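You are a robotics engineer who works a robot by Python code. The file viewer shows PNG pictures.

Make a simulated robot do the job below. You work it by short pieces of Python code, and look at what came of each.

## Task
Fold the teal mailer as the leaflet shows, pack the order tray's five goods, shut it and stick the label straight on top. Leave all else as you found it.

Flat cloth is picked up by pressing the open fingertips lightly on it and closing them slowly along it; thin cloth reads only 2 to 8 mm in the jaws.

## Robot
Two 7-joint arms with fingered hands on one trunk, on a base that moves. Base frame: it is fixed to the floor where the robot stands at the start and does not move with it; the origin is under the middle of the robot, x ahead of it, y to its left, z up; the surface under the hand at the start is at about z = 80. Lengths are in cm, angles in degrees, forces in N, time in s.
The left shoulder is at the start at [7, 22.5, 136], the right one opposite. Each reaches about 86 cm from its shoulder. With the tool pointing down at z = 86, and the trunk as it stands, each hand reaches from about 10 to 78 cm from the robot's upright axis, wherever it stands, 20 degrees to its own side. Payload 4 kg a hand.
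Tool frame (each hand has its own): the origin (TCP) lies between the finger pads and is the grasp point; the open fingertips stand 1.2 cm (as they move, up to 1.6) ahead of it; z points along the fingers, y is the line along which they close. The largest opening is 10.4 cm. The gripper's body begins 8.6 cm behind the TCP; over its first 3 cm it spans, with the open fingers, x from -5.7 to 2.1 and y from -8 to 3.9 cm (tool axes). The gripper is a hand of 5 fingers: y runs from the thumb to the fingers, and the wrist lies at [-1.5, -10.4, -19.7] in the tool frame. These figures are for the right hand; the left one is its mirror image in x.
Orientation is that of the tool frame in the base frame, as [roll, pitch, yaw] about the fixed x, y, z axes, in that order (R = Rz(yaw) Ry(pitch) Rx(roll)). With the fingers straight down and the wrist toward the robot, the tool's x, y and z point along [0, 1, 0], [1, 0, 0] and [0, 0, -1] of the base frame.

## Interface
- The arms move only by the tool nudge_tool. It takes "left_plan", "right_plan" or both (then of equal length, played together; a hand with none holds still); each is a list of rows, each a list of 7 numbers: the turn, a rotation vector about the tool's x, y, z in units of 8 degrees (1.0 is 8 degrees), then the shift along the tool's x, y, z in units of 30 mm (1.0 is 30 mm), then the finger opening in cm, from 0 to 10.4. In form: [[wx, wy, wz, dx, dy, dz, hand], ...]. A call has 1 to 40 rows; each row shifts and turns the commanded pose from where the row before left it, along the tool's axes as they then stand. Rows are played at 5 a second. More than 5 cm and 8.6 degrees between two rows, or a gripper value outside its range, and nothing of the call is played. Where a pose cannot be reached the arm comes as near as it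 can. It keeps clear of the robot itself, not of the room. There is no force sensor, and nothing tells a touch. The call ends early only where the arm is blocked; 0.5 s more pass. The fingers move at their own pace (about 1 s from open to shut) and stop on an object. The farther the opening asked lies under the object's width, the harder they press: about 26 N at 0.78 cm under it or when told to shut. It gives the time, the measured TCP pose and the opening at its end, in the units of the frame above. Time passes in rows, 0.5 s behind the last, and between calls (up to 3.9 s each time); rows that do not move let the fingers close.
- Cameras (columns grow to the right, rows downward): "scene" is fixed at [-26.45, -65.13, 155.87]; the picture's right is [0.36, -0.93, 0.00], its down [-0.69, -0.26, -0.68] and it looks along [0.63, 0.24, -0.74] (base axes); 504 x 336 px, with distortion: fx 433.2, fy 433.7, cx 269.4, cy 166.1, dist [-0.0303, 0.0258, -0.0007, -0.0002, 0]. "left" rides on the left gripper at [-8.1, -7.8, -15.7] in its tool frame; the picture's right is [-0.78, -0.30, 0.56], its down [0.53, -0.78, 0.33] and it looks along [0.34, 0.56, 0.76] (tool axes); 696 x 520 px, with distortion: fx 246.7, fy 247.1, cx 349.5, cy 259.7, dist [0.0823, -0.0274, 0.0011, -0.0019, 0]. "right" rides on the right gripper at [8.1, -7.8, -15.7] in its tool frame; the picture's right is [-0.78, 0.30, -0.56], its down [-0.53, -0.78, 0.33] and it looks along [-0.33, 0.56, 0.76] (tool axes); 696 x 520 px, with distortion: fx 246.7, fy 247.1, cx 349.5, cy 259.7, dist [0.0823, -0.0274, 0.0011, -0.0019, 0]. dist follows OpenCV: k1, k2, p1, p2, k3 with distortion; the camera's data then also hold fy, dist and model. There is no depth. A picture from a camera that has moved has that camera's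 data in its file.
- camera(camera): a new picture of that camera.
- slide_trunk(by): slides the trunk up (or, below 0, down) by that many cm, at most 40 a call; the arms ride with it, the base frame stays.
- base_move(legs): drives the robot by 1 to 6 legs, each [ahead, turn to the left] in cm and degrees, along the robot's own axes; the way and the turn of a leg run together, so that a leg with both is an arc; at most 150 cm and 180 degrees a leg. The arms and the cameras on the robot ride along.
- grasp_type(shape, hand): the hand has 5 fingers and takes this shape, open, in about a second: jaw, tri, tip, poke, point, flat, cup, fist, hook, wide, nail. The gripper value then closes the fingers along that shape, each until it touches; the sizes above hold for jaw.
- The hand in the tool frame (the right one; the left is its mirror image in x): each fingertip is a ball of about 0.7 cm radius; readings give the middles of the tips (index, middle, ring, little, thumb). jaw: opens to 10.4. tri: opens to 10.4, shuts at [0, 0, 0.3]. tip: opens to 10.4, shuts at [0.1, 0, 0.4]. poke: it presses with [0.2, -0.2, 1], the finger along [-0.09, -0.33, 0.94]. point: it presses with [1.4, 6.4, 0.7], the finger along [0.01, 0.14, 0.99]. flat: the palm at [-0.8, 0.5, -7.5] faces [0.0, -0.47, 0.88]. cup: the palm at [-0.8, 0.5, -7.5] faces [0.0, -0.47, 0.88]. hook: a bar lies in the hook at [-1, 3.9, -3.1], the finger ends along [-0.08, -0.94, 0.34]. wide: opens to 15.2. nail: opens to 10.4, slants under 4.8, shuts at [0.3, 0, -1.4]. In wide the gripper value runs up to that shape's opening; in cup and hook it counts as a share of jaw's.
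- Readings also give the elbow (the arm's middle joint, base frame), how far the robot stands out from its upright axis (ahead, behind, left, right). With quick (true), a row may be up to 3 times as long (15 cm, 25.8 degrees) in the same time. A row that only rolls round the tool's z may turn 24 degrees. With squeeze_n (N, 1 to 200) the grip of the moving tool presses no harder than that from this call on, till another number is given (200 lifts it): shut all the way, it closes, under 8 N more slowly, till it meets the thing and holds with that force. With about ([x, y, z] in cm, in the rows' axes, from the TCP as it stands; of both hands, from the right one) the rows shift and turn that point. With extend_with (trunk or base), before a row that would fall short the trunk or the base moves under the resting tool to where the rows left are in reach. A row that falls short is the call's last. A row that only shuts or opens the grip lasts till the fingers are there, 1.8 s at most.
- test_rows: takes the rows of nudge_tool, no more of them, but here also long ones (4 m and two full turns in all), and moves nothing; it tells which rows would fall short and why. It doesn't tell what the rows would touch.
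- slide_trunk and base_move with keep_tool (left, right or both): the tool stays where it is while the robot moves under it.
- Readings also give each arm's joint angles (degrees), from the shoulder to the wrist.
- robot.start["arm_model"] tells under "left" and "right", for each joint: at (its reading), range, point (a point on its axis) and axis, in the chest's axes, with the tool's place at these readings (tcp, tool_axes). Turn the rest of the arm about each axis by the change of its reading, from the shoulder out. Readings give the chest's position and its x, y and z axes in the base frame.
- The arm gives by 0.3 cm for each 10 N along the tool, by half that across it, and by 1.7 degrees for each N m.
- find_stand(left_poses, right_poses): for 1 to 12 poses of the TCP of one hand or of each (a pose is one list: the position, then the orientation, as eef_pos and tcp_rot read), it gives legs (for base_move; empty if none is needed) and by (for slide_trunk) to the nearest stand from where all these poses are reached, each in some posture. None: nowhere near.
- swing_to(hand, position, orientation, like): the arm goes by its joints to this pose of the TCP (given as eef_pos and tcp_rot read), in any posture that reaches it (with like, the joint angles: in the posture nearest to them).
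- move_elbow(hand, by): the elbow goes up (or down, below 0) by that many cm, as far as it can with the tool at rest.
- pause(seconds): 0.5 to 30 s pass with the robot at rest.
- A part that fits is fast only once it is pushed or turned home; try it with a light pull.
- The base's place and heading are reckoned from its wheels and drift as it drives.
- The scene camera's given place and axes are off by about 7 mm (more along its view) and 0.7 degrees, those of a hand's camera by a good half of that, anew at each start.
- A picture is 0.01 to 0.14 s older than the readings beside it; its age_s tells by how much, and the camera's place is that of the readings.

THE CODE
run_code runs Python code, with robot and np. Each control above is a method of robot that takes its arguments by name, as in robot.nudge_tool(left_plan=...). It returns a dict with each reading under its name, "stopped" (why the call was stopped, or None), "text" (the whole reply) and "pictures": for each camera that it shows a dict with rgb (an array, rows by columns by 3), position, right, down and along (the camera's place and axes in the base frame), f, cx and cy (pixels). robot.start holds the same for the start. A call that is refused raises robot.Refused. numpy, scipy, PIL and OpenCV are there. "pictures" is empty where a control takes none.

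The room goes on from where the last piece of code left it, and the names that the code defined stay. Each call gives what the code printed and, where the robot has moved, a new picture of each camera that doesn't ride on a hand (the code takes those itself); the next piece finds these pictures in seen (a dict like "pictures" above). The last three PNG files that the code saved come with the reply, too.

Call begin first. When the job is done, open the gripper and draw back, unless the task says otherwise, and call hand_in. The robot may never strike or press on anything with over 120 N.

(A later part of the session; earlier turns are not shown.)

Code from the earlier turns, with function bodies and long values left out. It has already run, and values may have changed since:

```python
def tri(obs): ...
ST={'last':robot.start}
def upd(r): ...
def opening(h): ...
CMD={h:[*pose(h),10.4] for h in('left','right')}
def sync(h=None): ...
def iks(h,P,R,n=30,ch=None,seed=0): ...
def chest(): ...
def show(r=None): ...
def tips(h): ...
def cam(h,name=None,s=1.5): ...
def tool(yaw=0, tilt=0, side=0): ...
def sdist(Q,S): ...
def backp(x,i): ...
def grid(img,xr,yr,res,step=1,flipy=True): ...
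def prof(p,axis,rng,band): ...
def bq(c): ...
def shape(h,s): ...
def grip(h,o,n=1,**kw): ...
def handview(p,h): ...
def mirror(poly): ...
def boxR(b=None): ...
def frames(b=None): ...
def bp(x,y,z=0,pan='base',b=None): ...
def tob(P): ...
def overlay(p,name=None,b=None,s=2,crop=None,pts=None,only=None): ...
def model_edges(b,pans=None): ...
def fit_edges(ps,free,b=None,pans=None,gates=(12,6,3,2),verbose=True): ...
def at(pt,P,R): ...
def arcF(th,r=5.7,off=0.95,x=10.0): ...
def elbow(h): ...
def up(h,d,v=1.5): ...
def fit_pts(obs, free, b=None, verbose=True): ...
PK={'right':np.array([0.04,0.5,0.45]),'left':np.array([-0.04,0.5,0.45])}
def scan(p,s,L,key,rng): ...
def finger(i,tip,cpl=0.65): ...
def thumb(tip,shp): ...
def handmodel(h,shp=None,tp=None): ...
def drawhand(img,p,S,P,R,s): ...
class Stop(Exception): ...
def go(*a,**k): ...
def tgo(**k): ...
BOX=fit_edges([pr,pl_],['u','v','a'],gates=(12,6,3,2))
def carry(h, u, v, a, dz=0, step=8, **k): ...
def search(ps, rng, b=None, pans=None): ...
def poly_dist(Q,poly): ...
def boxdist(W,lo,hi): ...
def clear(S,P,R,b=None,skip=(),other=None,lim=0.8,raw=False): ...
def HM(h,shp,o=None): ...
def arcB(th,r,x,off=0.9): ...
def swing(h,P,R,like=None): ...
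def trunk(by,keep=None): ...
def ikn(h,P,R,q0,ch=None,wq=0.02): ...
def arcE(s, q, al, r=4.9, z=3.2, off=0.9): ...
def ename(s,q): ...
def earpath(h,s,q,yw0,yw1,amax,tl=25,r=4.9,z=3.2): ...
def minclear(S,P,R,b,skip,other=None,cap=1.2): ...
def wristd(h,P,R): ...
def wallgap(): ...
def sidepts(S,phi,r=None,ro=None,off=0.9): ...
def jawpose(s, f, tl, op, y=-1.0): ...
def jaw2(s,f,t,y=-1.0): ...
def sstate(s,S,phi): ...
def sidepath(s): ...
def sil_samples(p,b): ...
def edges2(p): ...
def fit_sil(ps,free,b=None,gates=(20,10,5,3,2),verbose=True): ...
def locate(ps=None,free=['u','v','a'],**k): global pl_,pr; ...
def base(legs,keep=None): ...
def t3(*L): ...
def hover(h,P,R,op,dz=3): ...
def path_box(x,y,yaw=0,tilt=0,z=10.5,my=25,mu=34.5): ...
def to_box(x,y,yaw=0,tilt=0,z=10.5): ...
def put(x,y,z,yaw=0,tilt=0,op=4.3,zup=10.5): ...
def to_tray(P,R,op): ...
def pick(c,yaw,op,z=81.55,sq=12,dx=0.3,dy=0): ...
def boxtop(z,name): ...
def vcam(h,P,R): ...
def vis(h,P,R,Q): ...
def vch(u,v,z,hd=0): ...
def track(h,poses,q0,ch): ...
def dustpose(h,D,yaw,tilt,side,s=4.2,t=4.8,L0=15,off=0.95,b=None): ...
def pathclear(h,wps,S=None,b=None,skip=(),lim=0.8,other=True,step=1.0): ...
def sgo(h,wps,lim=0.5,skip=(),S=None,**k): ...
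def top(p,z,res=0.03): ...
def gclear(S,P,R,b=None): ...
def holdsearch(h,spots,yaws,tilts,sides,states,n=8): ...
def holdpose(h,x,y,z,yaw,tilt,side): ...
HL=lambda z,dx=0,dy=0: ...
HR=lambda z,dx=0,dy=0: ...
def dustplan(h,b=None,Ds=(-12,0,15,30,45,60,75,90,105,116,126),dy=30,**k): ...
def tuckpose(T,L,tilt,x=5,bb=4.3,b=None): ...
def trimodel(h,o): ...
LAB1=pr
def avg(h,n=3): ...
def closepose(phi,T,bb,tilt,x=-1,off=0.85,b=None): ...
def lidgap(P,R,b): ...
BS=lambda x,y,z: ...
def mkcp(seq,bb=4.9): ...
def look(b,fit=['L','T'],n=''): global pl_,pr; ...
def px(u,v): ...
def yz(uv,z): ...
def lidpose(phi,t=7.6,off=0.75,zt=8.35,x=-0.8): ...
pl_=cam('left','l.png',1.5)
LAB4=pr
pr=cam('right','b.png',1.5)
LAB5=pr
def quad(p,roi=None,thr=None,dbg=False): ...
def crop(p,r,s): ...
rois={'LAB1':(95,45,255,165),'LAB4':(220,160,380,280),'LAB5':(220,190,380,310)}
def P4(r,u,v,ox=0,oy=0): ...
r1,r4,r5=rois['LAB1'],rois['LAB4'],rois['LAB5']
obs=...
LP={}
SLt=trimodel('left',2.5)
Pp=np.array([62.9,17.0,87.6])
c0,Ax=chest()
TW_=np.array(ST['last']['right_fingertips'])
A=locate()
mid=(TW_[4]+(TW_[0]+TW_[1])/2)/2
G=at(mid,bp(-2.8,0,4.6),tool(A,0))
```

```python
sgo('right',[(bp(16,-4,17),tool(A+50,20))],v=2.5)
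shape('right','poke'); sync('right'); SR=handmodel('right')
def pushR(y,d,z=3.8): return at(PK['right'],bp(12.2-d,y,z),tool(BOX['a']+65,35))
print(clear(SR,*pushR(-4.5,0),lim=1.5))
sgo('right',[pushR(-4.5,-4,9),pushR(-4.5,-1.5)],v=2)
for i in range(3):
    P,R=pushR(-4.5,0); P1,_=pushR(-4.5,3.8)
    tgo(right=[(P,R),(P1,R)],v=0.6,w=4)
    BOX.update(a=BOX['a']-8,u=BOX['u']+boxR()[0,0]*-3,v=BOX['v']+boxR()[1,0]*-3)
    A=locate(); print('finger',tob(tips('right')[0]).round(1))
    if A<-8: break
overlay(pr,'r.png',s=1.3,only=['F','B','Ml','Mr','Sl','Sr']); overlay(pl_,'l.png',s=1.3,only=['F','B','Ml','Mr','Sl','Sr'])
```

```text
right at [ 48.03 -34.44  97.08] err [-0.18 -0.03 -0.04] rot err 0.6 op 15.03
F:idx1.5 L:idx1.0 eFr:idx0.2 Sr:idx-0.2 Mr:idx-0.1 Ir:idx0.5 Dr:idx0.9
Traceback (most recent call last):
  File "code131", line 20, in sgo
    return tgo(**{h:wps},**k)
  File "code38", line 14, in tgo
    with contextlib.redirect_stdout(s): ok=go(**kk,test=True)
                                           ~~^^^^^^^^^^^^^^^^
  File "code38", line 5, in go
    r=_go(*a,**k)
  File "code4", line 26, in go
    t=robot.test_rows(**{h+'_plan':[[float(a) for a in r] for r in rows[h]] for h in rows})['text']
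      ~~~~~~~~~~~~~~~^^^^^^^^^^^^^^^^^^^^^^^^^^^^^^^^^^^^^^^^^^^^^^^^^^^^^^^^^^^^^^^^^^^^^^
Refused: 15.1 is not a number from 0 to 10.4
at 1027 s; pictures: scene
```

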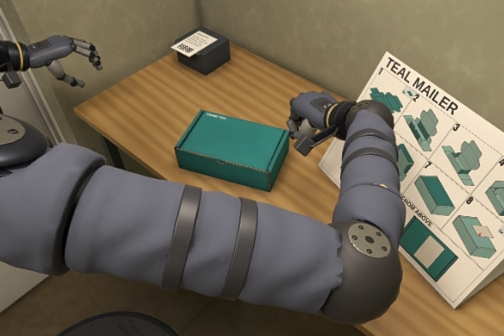

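```python
CMD['right'][2]=5.0
def pushR(y,d,z=4.5): return at(PK['right'],bp(12.2-d,y,z),tool(BOX['a']+70,50))
print(clear(SR,*pushR(-4.5,0),lim=1.5))
sgo('right',[pushR(-4.5,-4,10),pushR(-4.5,-1.5)],v=2)
for i in range(3):
    P,R=pushR(-4.5,0); P1,_=pushR(-4.5,3.8)
    tgo(right=[(P,R),(P1,R)],v=0.6,w=4)
    BOX.update(a=BOX['a']-8,u=BOX['u']+boxR()[0,0]*-3,v=BOX['v']+boxR()[1,0]*-3)
    A=locate(); print('finger',tob(tips('right')[0]).round(1))
    if A<-8: break
overlay(pr,'r.png',s=1.3,only=['F','B','Ml','Mr','Sl','Sr']); overlay(pl_,'l.png',s=1.3,only=['F','B','Ml','Mr','Sl','Sr'])
```

```text
L:idx1.4 eFr:itip0.4 Sr:itip0.1 Mr:idx0.4 Ir:itip0.7 Dr:itip1.1 leaflet:wrist3.0
Traceback (most recent call last):
  File "code183", line 5, in <module>
    sgo('right',[pushR(-4.5,-4,10),pushR(-4.5,-1.5)],v=2)
    ~~~^^^^^^^^^^^^^^^^^^^^^^^^^^^^^^^^^^^^^^^^^^^^^^^^^^
  File "code131", line 20, in sgo
    return tgo(**{h:wps},**k)
  File "code38", line 15, in tgo
    if not ok: raise Stop(s.getvalue())
               ^^^^^^^^^^^^^^^^^^^^^^^^
Stop: TEST right hand would fall short: row 7, 8, 9 (row 7: the arm is stretched; short by 1.6 cm and 0.0 degrees; the last pose is in reach with the trunk moved by -15.0 cm; with extend_with the robot looks for a place from which the rows are in reach)
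at 1027 s; pictures: scene
```

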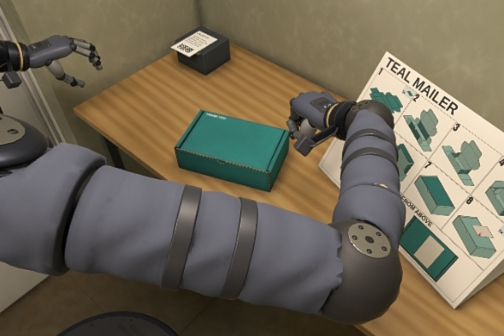

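```python
tgo(left=((44,17,95),tool(-3,42),4),v=3)
trunk(-8.5,'both')
def pushR(y,d,z=4.8): return at(PK['right'],bp(12.2-d,y,z),tool(BOX['a']+45,48,8))
print(clear(SR,*pushR(-4.5,0),lim=3))
sgo('right',[pushR(-4.5,-4,10),pushR(-4.5,-1.5)],v=2)
for i in range(3):
    P,R=pushR(-4.5,0); P1,_=pushR(-4.5,3.8)
    tgo(right=[(P,R),(P1,R)],v=0.6,w=4)
    BOX.update(a=BOX['a']-8,u=BOX['u']+boxR()[0,0]*-3,v=BOX['v']+boxR()[1,0]*-3)
    A=locate(); print('finger',tob(tips('right')[0]).round(1))
    if A<-8: break
overlay(pr,'r.png',s=1.3,only=['F','B','Ml','Mr','Sl','Sr']); overlay(pl_,'l.png',s=1.3,only=['F','B','Ml','Mr','Sl','Sr']); show()
```

```text
left at [43.9  16.99 95.13] err [-0.1  -0.01  0.13] rot err 0.1 op 3.93
F:itip1.8 L:idx1.4 T:itip2.4 eFr:itip0.4 Sr:itip0.1 Mr:idx0.3 Ir:itip0.7 Dr:itip1.1
right at [ 46.46 -33.1   84.68] err [-0.21 -0.04 -0.16] rot err 0.4 op 0.0
right at [ 44.77 -28.19  84.8 ] err [-0.02 -0.08 -0.04] rot err 0.4 op 0.0
{'u': 45.89, 'v': -14.53, 'a': 16.41} n 470 of 584 med 0.44
finger [12.4 -5.   4.5]
right at [ 43.63 -24.41  84.97] err [-0.03  0.05  0.13] rot err 0.5 op 0.0
{'u': 45.74, 'v': -10.9, 'a': 11.18} n 540 of 687 med 0.42
finger [12.3 -4.6  4.8]
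right at [ 42.56 -20.5   84.8 ] err [-0.05  0.09 -0.04] rot err 0.2 op 0.0
{'u': 45.9, 'v': -7.28, 'a': 6.52} n 574 of 696 med 0.21
finger [12.5 -5.1  4.4]
t 1039.3 stopped: None chest [ -8.94 -15.13 120.62]
  left [43.97 16.84 95.09] [138.2   0.1  87. ] op 3.93 jaw q [  6.  71. -34. 124. -26. -38.  92.] el [ -0.88  38.7  109.27]
  right [ 42.56 -20.5   84.8 ] [132.1  -7.9 146.3] op 0.0 poke q [ 13.  39. -39.  97. 132. -21. -88.] el [  6.82 -56.83  95.04]
at 1039 s; pictures: scene, r.png, l.png
```

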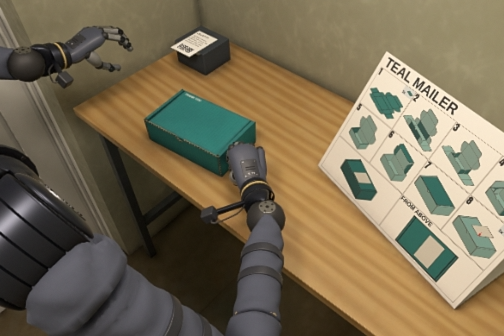

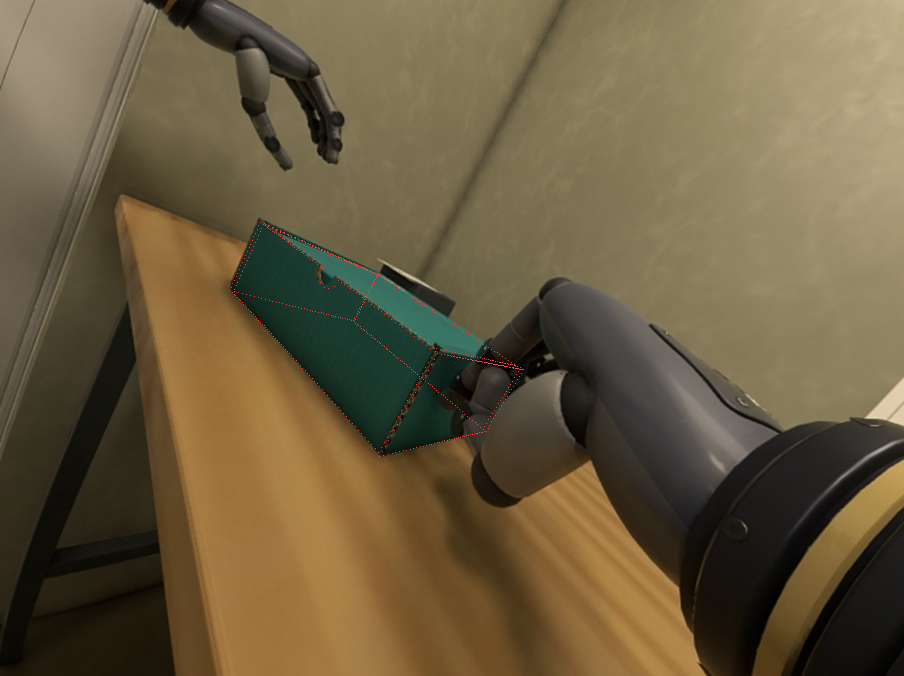

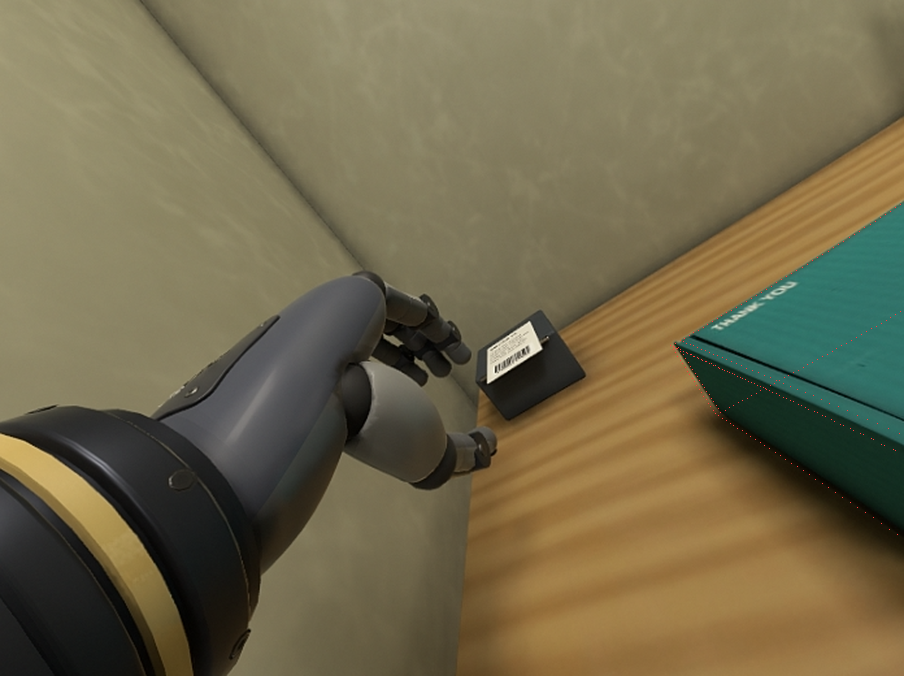

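```python
def pushF(x,d,z=4.6,dx=0): return at(PK['right'],bp(x+dx,-7.8+d,z),tool(BOX['a']+25,48,0))
print(clear(SR,*pushF(-9.3,0),lim=2))
sgo('right',[(CMD['right'][0]+boxR()@[2,-2,0.5],None),(CMD['right'][0]+boxR()@[2,-6.5,1],None),pushF(0,-3),pushF(-9.3,-1.5)],v=2,lim=0.1)
for i in range(3):
    P,R=pushF(-9.3,0); P1,_=pushF(-9.3,3.3,dx=0.9)
    tgo(right=[(P,R),(P1,R)],v=0.6,w=4)
    BOX.update(a=BOX['a']-6,u=BOX['u']+2.3)
    A=locate(); print('finger',tob(tips('right')[0]).round(1))
    if A<-9: break
sgo('right',[(CMD['right'][0]+boxR()@[0,-3,0],None),(CMD['right'][0]+boxR()@[6,-3,9],None),((48,-22,100),tool(50,15))],v=2.5,lim=0.0)
A=locate()
overlay(pr,'r.png',s=1.3,only=['F','B','Ml','Mr','Sl','Sr']); overlay(pl_,'l.png',s=1.3,only=['F','B','Ml','Mr','Sl','Sr']); show()
```

```text
F:itip0.1 L:idx0.6 T:itip0.4 eFl:itip1.1 Sl:itip1.3 Ml:idx1.1 Il:itip1.0 Dl:idx1.5
right at [35.14  0.52 84.6 ] err [ 0.08  0.   -0.05] rot err 0.4 op 0.0
right at [39.86 -0.01 84.58] err [-0.07 -0.18 -0.07] rot err 0.3 op 0.0
{'u': 48.01, 'v': -7.72, 'a': -1.54} n 430 of 749 med 0.46
finger [-7.9 -8.2  4.3]
right at [43.05  0.41 84.7 ] err [-0.09 -0.09  0.05] rot err 0.6 op 0.0
{'u': 50.06, 'v': -8.28, 'a': -8.89} n 508 of 798 med 0.53
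finger [-7.8 -8.2  4.3]
right at [46.3   0.43 84.54] err [ 0.02 -0.06 -0.11] rot err 0.2 op 0.0
{'u': 51.95, 'v': -8.94, 'a': -17.89} n 513 of 750 med 0.42
finger [-7.5 -8.4  4.1]
Traceback (most recent call last):
  File "code185", line 11, in <module>
    sgo('right',[(CMD['right'][0]+boxR()@[0,-3,0],None),(CMD['right'][0]+boxR()@[6,-3,9],None),((48,-22,100),tool(50,15))],v=2.5,lim=0.0)
    ~~~^^^^^^^^^^^^^^^^^^^^^^^^^^^^^^^^^^^^^^^^^^^^^^^^^^^^^^^^^^^^^^^^^^^^^^^^^^^^^^^^^^^^^^^^^^^^^^^^^^^^^^^^^^^^^^^^^^^^^^^^^^^^^^^^^^
  File "code131", line 20, in sgo
    return tgo(**{h:wps},**k)
  File "code38", line 15, in tgo
    if not ok: raise Stop(s.getvalue())
               ^^^^^^^^^^^^^^^^^^^^^^^^
Stop: TEST right hand would fall short: row 8, 9, 10, 11, 12 (row 8: joint 5 at its end (1 is at the shoulder); short by 2.7 cm and 6.0 degrees; another posture of the arm reaches the last pose; with extend_with the robot looks for a place from which the rows are in reach)
at 1050 s; pictures: scene
```

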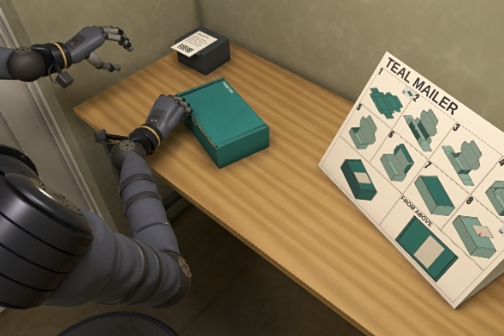

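```python
sgo('right',[(CMD['right'][0]+boxR()@[0,-3,0],None),(CMD['right'][0]+boxR()@[5,-3,9],None),((42,-22,97),tool(35,45))],v=2.5,lim=0.0); show()
PIN=at(PK['right'],bp(2,4.3,7.6),tool(BOX['a']+70,15))
print([(round(m),q.round(0).tolist(),e.round(0).tolist()) for m,q,e in iks('right',*PIN,n=16)[:4]])
Pv=np.array([50,-20,98.]);Rv=tool(52,20)
print([(round(m),q.round(0).tolist(),e.round(0).tolist()) for m,q,e in iks('right',Pv,Rv,n=16)[:4]])
go(right=[(Pv,Rv),PIN],test=True)
```

```text
right at [ 41.88 -22.32  97.17] err [-0.12 -0.32  0.17] rot err 0.5 op 0.0
t 1053.8 stopped: None chest [ -9.03 -15.   120.52]
  left [43.99 16.88 95.06] [138.2   0.2  87. ] op 3.93 jaw q [  6.  71. -34. 124. -26. -38.  92.] el [ -0.7   38.63 109.14]
  right [ 41.88 -22.32  97.17] [135.3   0.4 124.8] op 0.0 poke q [  28.   54.  -56.  128.  164.   32. -111.] el [ 10.43 -63.22 103.07]
[(29, [38.0, 6.0, -28.0, 78.0, 44.0, -61.0, -25.0], [20.0, -39.0, 96.0]), (25, [91.0, 21.0, -122.0, 78.0, 75.0, -8.0, 25.0], [30.0, -47.0, 120.0]), (21, [93.0, 20.0, -126.0, 78.0, -108.0, 6.0, -149.0], [31.0, -46.0, 121.0]), (6, [46.0, 17.0, -46.0, 78.0, -126.0, 51.0, 166.0], [23.0, -45.0, 99.0])]
[(41, [35.0, 18.0, -20.0, 103.0, 52.0, -73.0, -17.0], [18.0, -46.0, 96.0]), (41, [46.0, 35.0, -43.0, 103.0, 62.0, -55.0, -5.0], [20.0, -55.0, 102.0]), (41, [72.0, 46.0, -80.0, 103.0, 69.0, -33.0, 9.0], [23.0, -59.0, 113.0]), (10, [113.0, 36.0, -137.0, 103.0, -6.0, -4.0, 113.0], [25.0, -54.0, 130.0])]
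TEST every row is in reach
at 1054 s; pictures: scene
```

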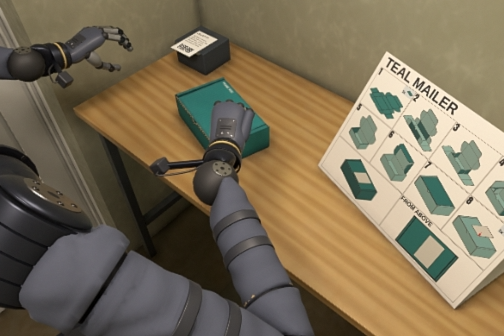

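```python
sgo('right',[((50,-18,99),tool(48,20)),((57,-9,101),tool(45,12))],v=2.5)
shape('left','tri'); sync('left'); grip('left',2.8,2)
A=locate()
RL=tool(1,62); LPk=lambda du,dz=0,dv=0: at([0,0,0.3],np.array([62.85+du,17.0+dv,87.55+dz]),RL)
wp=[LPk(-9,3),LPk(-5)]
print(pathclear('left',wp+[LPk(-2.5)],lim=3))
if go(left=wp+[LPk(0),LPk(0,4)],test=True):
    go(left=wp,v=1.5); upd(robot.pause(seconds=0.5)); sync('left'); go(left=LPk(-3.2),v=0.6)
show(); print(tips('left').round(2))
pr=cam('right'); pl_=cam('left')
Q=np.array([LP[k] for k in ('nearL','nearR','farR','farL')])
overlay(pr,'r.png',s=4,crop=(120,110,380,290),only=[],pts=np.vstack([Q,tips('left')[[0,1,4]]])); overlay(pl_,'l.png',s=3.5,crop=(230,170,520,400),only=[],pts=np.vstack([Q,tips('left')[[0,1,4]]]))
```

```text
right at [ 56.94  -9.07 100.87] err [-0.06 -0.07 -0.13] rot err 0.4 op 0.0
{'u': 51.73, 'v': -8.62, 'a': -17.77} n 1033 of 1101 med 0.46
{'printer': (-2.0, 'itip', np.float64(3.0))}
TEST every row is in reach
left at [57.58 17.   87.9 ] err [-0.01  0.    0.21] rot err 0.1 op 2.62
left at [59.45 17.02 87.43] err [ 0.07  0.03 -0.26] rot err 0.2 op 2.62
t 1064.6 stopped: None chest [ -8.99 -15.09 120.65]
  left [59.45 17.02 87.43] [118.1   0.1  91.1] op 2.62 tri q [ 20.  34. -34.  76. -97. -27. 138.] el [ 7.92 25.63 95.16]
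  right [ 57.02  -9.07 100.9 ] [168.1  -0.2 135.2] op 0.0 poke q [ 120.    2. -147.   78.  165.   -4.  -24.] el [ 28.41 -36.71 135.24]
[[60.89 16.23 89.09]
 [60.72 17.92 89.03]
 [54.2  19.44 89.46]
 [53.58 20.52 89.55]
 [58.74 17.01 85.32]]
at 1065 s; pictures: scene, r.png, l.png
```

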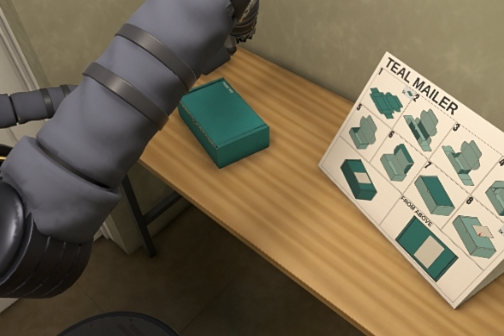

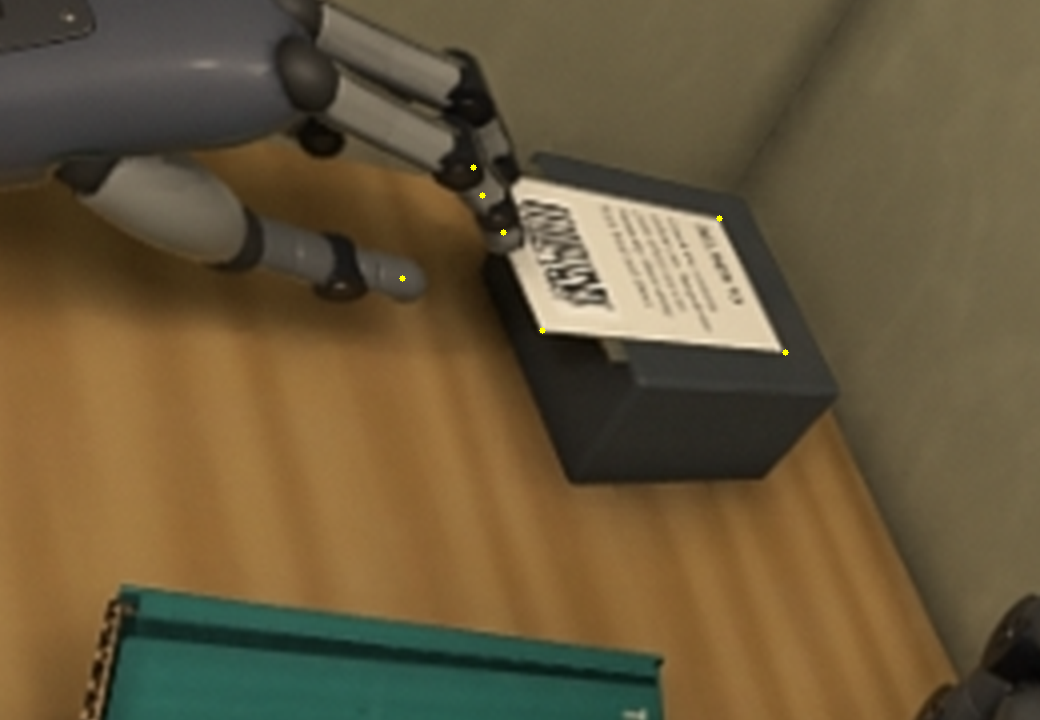

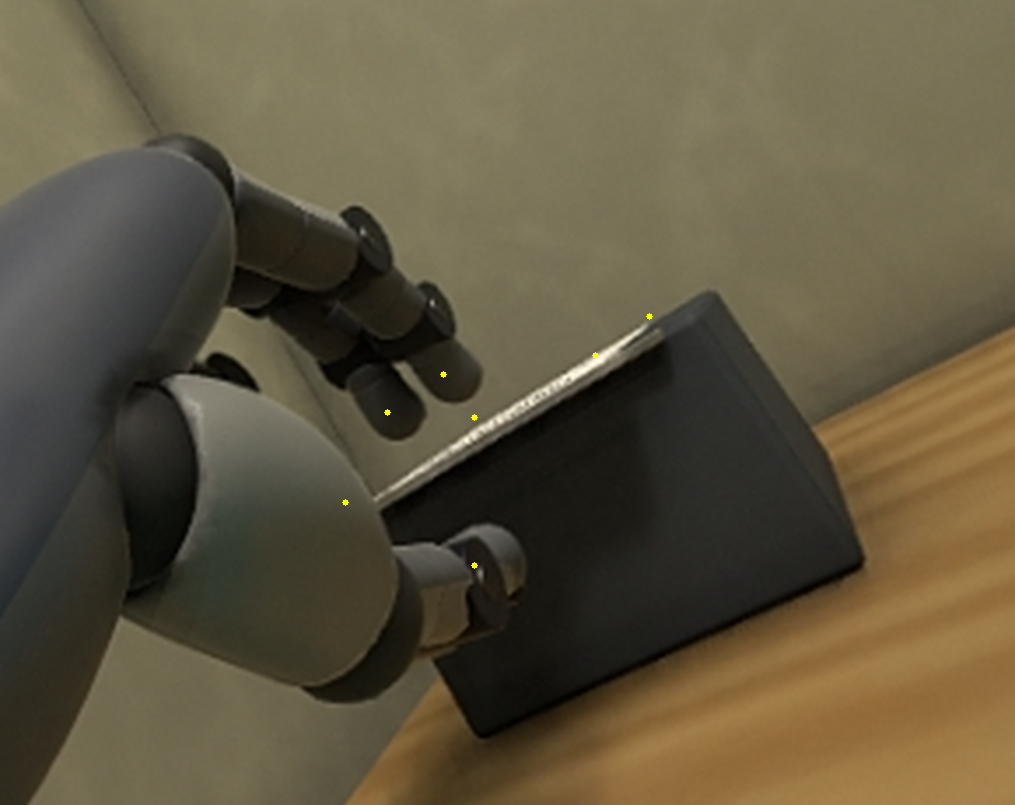

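```python
go(left=LPk(0.25,0.1),v=0.4); upd(robot.pause(seconds=0.5))
t=tips('left'); print(t[[0,1,4]].round(2),((t[0]+t[1])/2+t[4])/2)
pr=cam('right'); pl_=cam('left')
overlay(pr,'r.png',s=4,crop=(120,110,380,290),only=[],pts=np.vstack([Q,tips('left')[[0,1,4]]])); overlay(pl_,'l.png',s=3.5,crop=(230,170,520,400),only=[],pts=np.vstack([Q-[0,0,0.3],tips('left')[[0,1,4]]]))
```

```text
left at [62.67 17.07 87.66] err [-0.17  0.08 -0.13] rot err 0.2 op 2.62
[[64.11 16.3  89.32]
 [63.94 17.99 89.26]
 [61.96 17.09 85.55]] [62.99 17.12 87.42]
at 1067 s; pictures: scene, r.png, l.png
```

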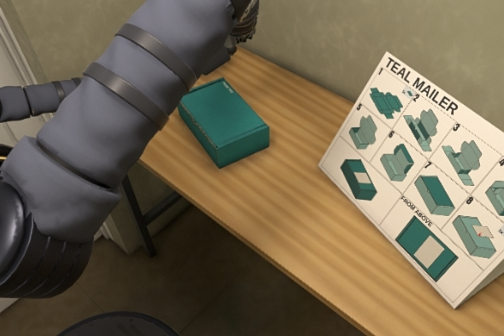

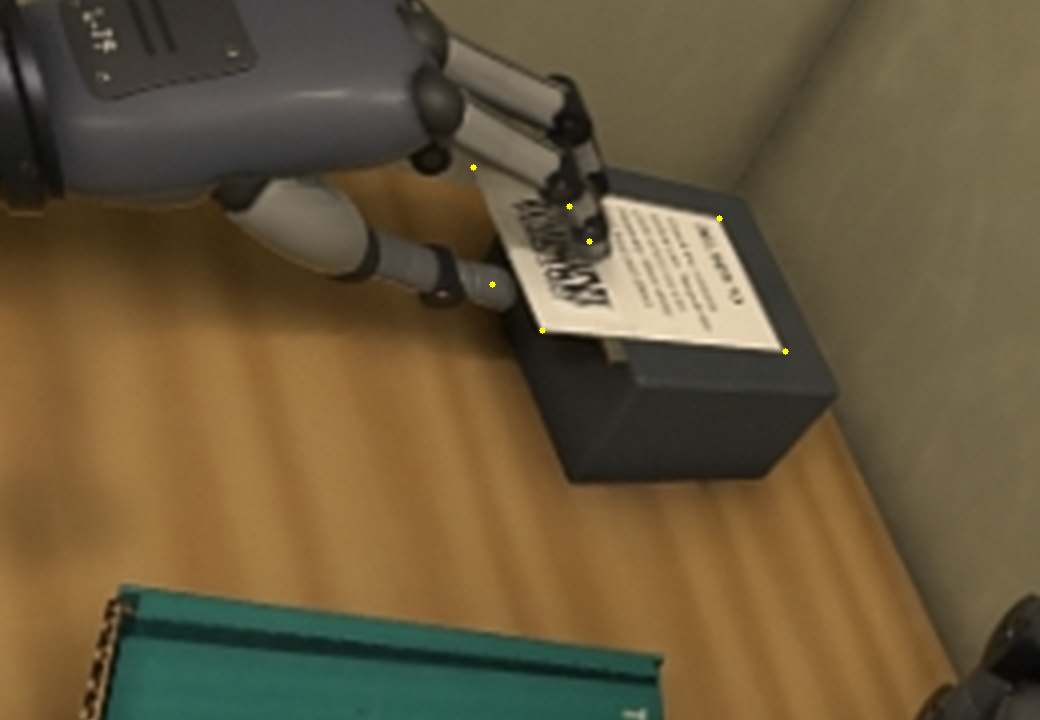

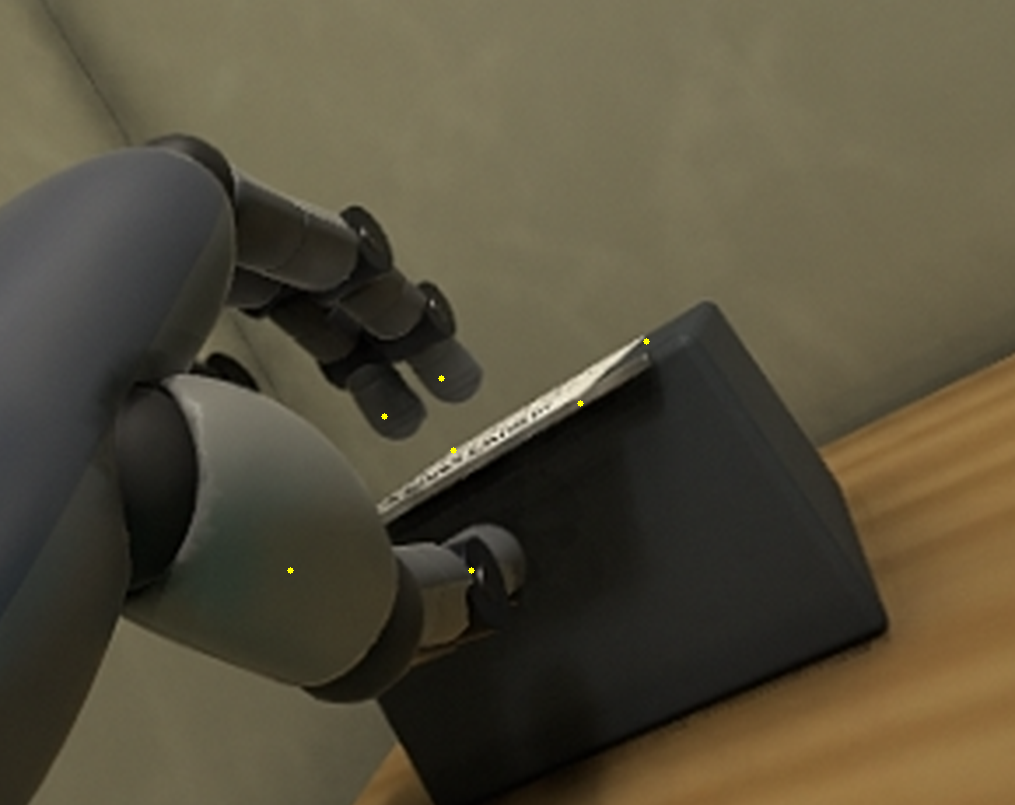

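```python
go(left=LPk(0.45,0.1),v=0.3)
grip('left',0.0,3,squeeze_n=7.5); upd(robot.pause(seconds=0.5))
t=tips('left'); print(opening('left'),t[[0,1,4]].round(2))
pr=cam('right'); pl_=cam('left')
overlay(pr,'r.png',s=4,crop=(120,110,380,290),only=[],pts=Q); overlay(pl_,'l.png',s=3.5,crop=(230,170,520,400),only=[],pts=Q-[0,0,0.3])
```

```text
left at [62.88 17.01 87.69] err [-0.15  0.02 -0.1 ] rot err 0.3 op 2.62
0.01 [[63.58 16.25 88.15]
 [63.49 17.94 88.23]
 [62.77 17.07 87.  ]]
at 1070 s; pictures: scene, r.png, l.png
```

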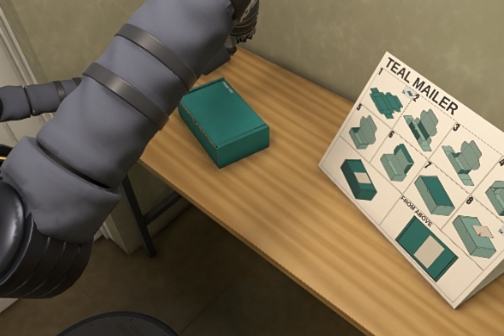

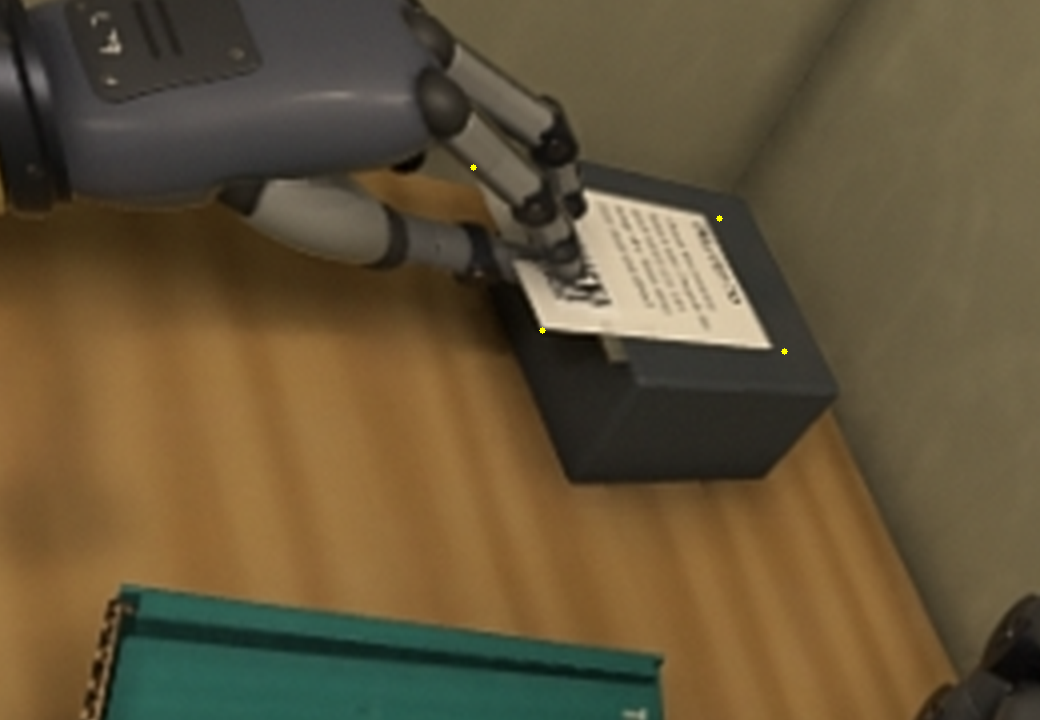

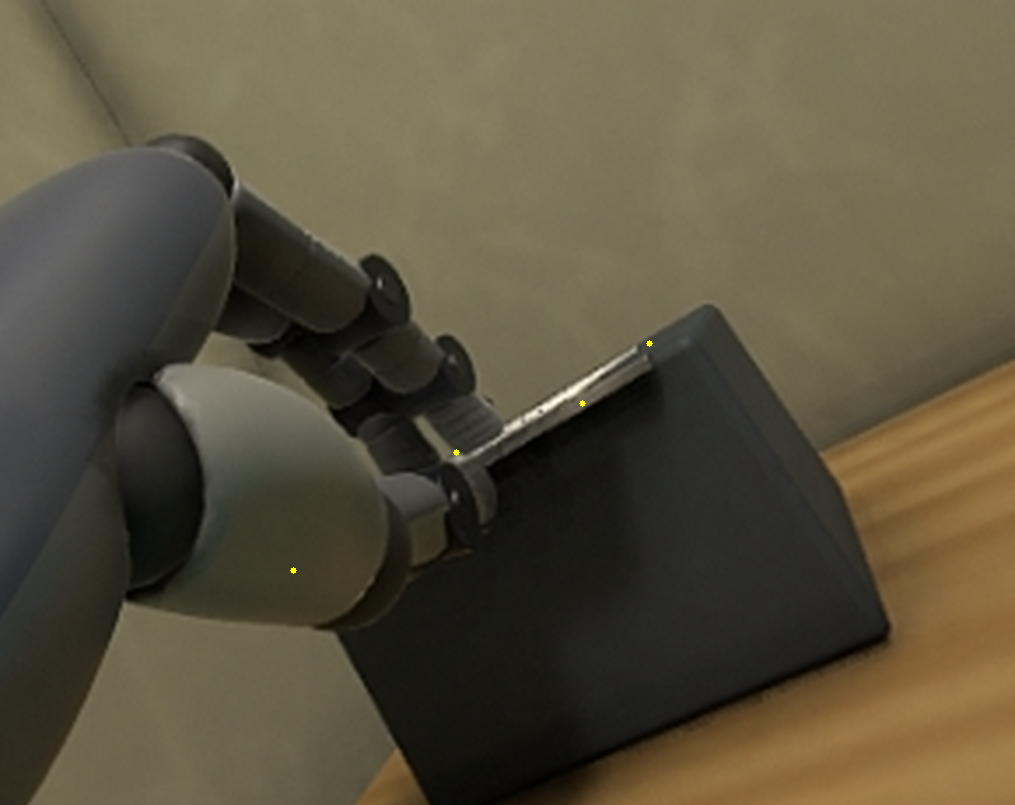

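```python
go(left=LPk(0.2,1.6),v=0.25); upd(robot.pause(seconds=0.5))
t=tips('left'); print(opening('left'),t[[0,1,4]].round(2))
pr=cam('right'); pl_=cam('left')
overlay(pr,'r.png',s=4,crop=(120,110,380,290),only=[],pts=Q); overlay(pl_,'l.png',s=3.5,crop=(230,170,520,400),only=[])
```

```text
left at [62.6  17.02 89.11] err [-0.19  0.02 -0.18] rot err 0.2 op 0.03
0.03 [[63.14 16.21 89.51]
 [63.06 18.02 89.55]
 [62.55 17.07 88.67]]
at 1073 s; pictures: scene, r.png, l.png
```

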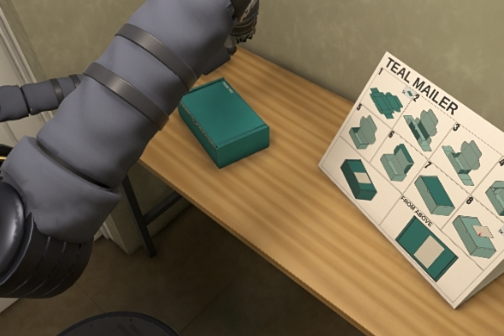

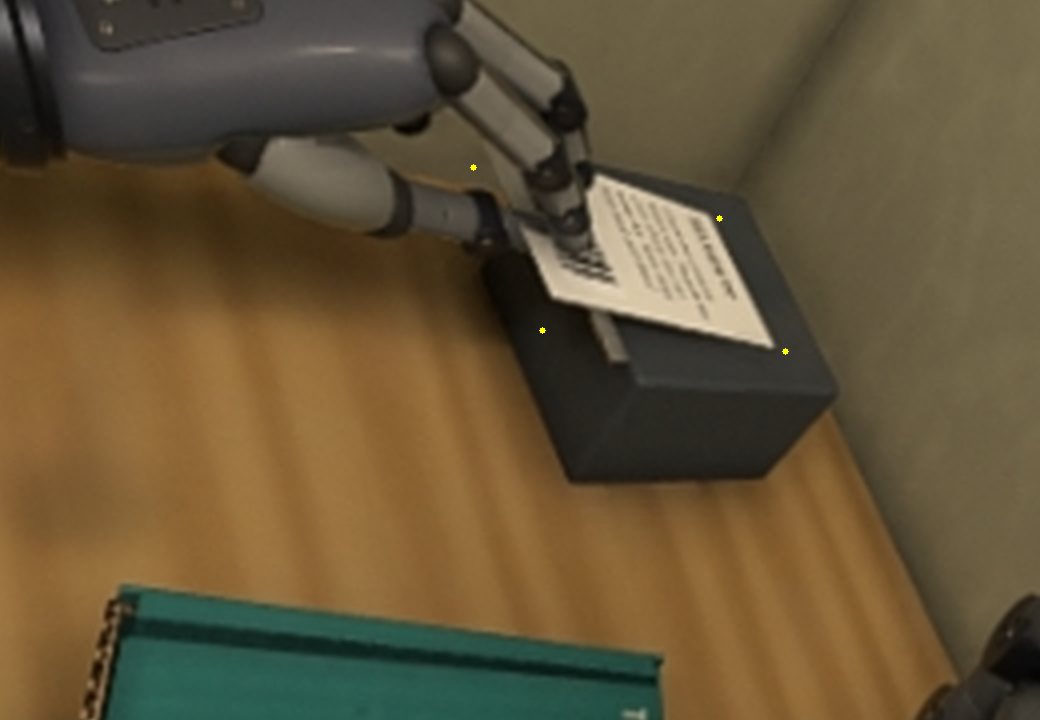

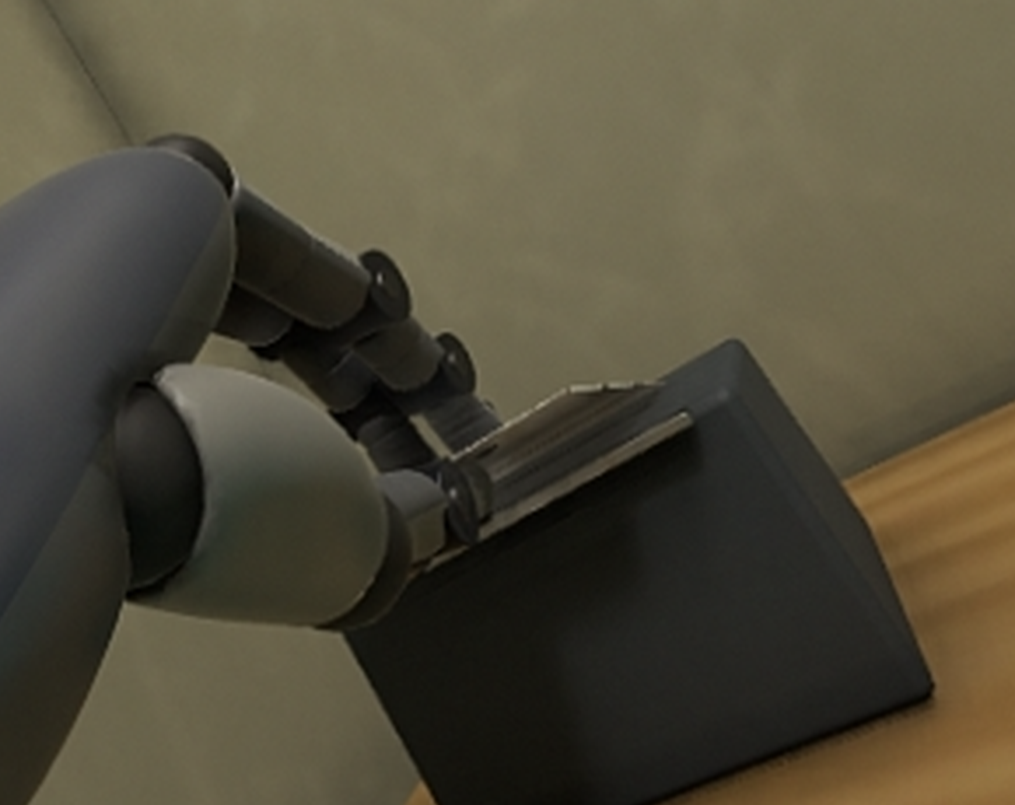

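```python
go(left=LPk(0.2,4.6),v=0.3); upd(robot.pause(seconds=0.5))
t=tips('left'); print(opening('left'),t[[0,1,4]].round(2))
pr=cam('right'); pl_=cam('left')
overlay(pr,'r.png',s=4,crop=(120,100,380,280),only=[],pts=Q); overlay(pl_,'l.png',s=3.5,crop=(230,170,520,400),only=[])
```

```text
left at [62.69 16.86 92.1 ] err [-0.09 -0.14 -0.19] rot err 0.1 op 0.0
0.0 [[63.3  16.09 92.39]
 [63.16 17.87 92.48]
 [62.65 16.92 91.61]]
at 1076 s; pictures: scene, r.png, l.png
```

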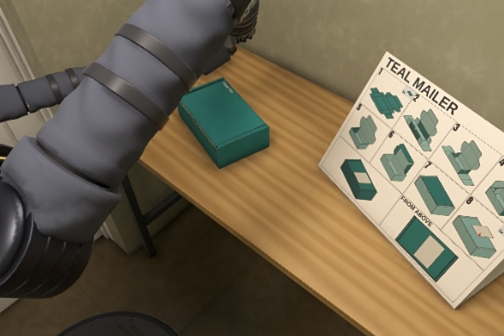

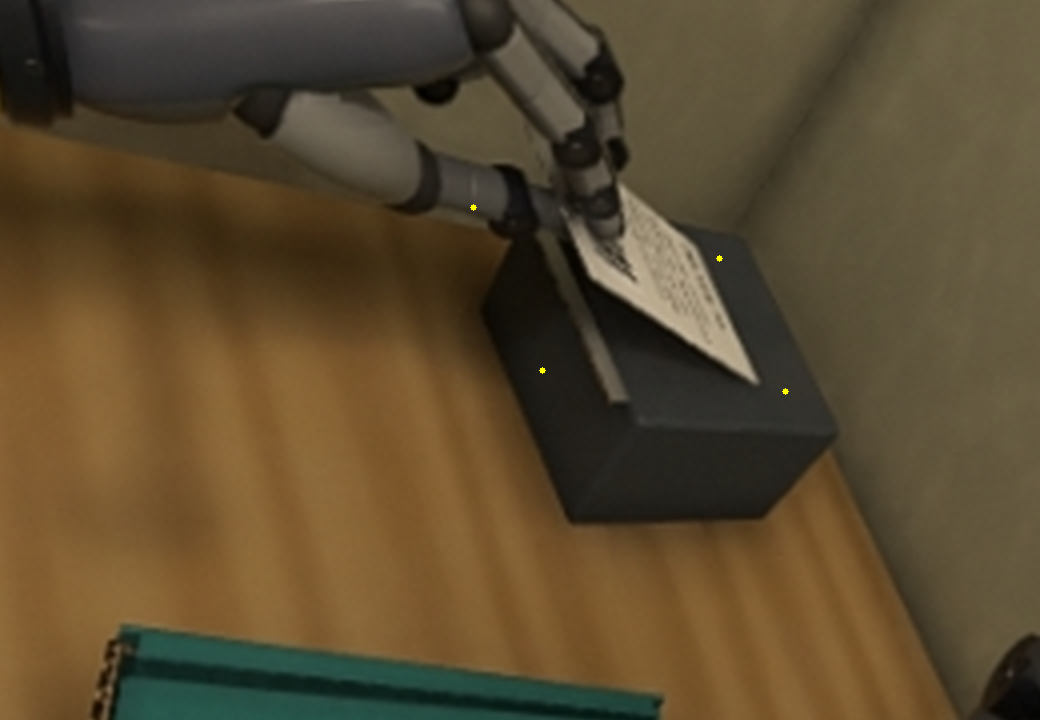

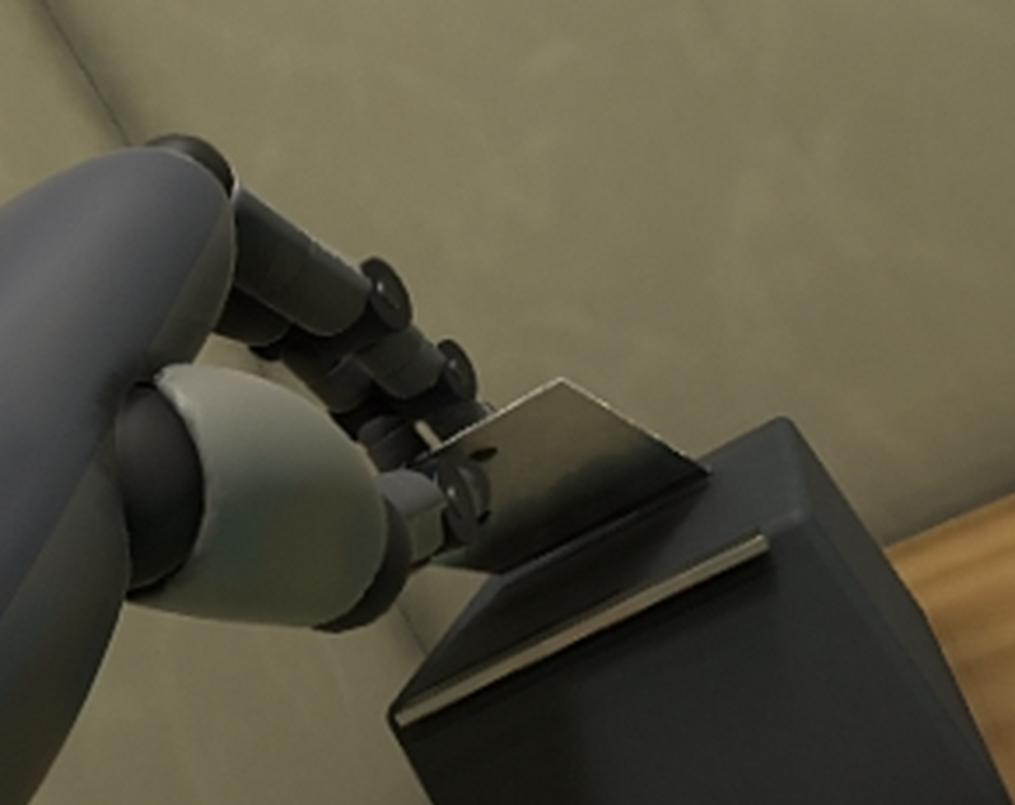

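```python
go(left=LPk(0.2,8.5),v=0.4); upd(robot.pause(seconds=0.5))
pr=cam('right'); pl_=cam('left')
overlay(pr,'a.png',s=4,crop=(120,70,380,250),only=[],pts=Q)
RL2=tool(-8,70)
tgo(left=at([0,0,0.3],np.array([52,9,96.5]),RL2),v=0.8,w=2); upd(robot.pause(seconds=0.5))
print(opening('left'),np.array(ST['last']['left_fingertips'])[[0,1,4]]); show()
pr=cam('right','r.png',1.5); pl_=cam('left','l.png',1.5)
```

```text
left at [62.63 16.97 95.96] err [-0.15 -0.02 -0.23] rot err 0.2 op 0.0
left at [51.6   8.97 96.36] err [-0.12 -0.07 -0.24] rot err 0.4 op 0.0
0.0 [[-0.81  0.57  0.38]
 [ 0.97  0.61  0.24]
 [ 0.   -0.52  0.37]]
t 1083.1 stopped: None chest [ -8.98 -15.09 120.65]
  left [51.61  8.98 96.36] [110.4   0.   81.9] op 0.0 tri q [  7.  37. -27. 103. -93. -24. 126.] el [ 2.05 26.93 94.23]
  right [ 57.03  -9.08 100.9 ] [168.2  -0.2 135.2] op 0.0 poke q [ 120.    2. -147.   78.  165.   -4.  -24.] el [ 28.41 -36.71 135.24]
at 1083 s; pictures: scene, a.png, r.png, l.png
```

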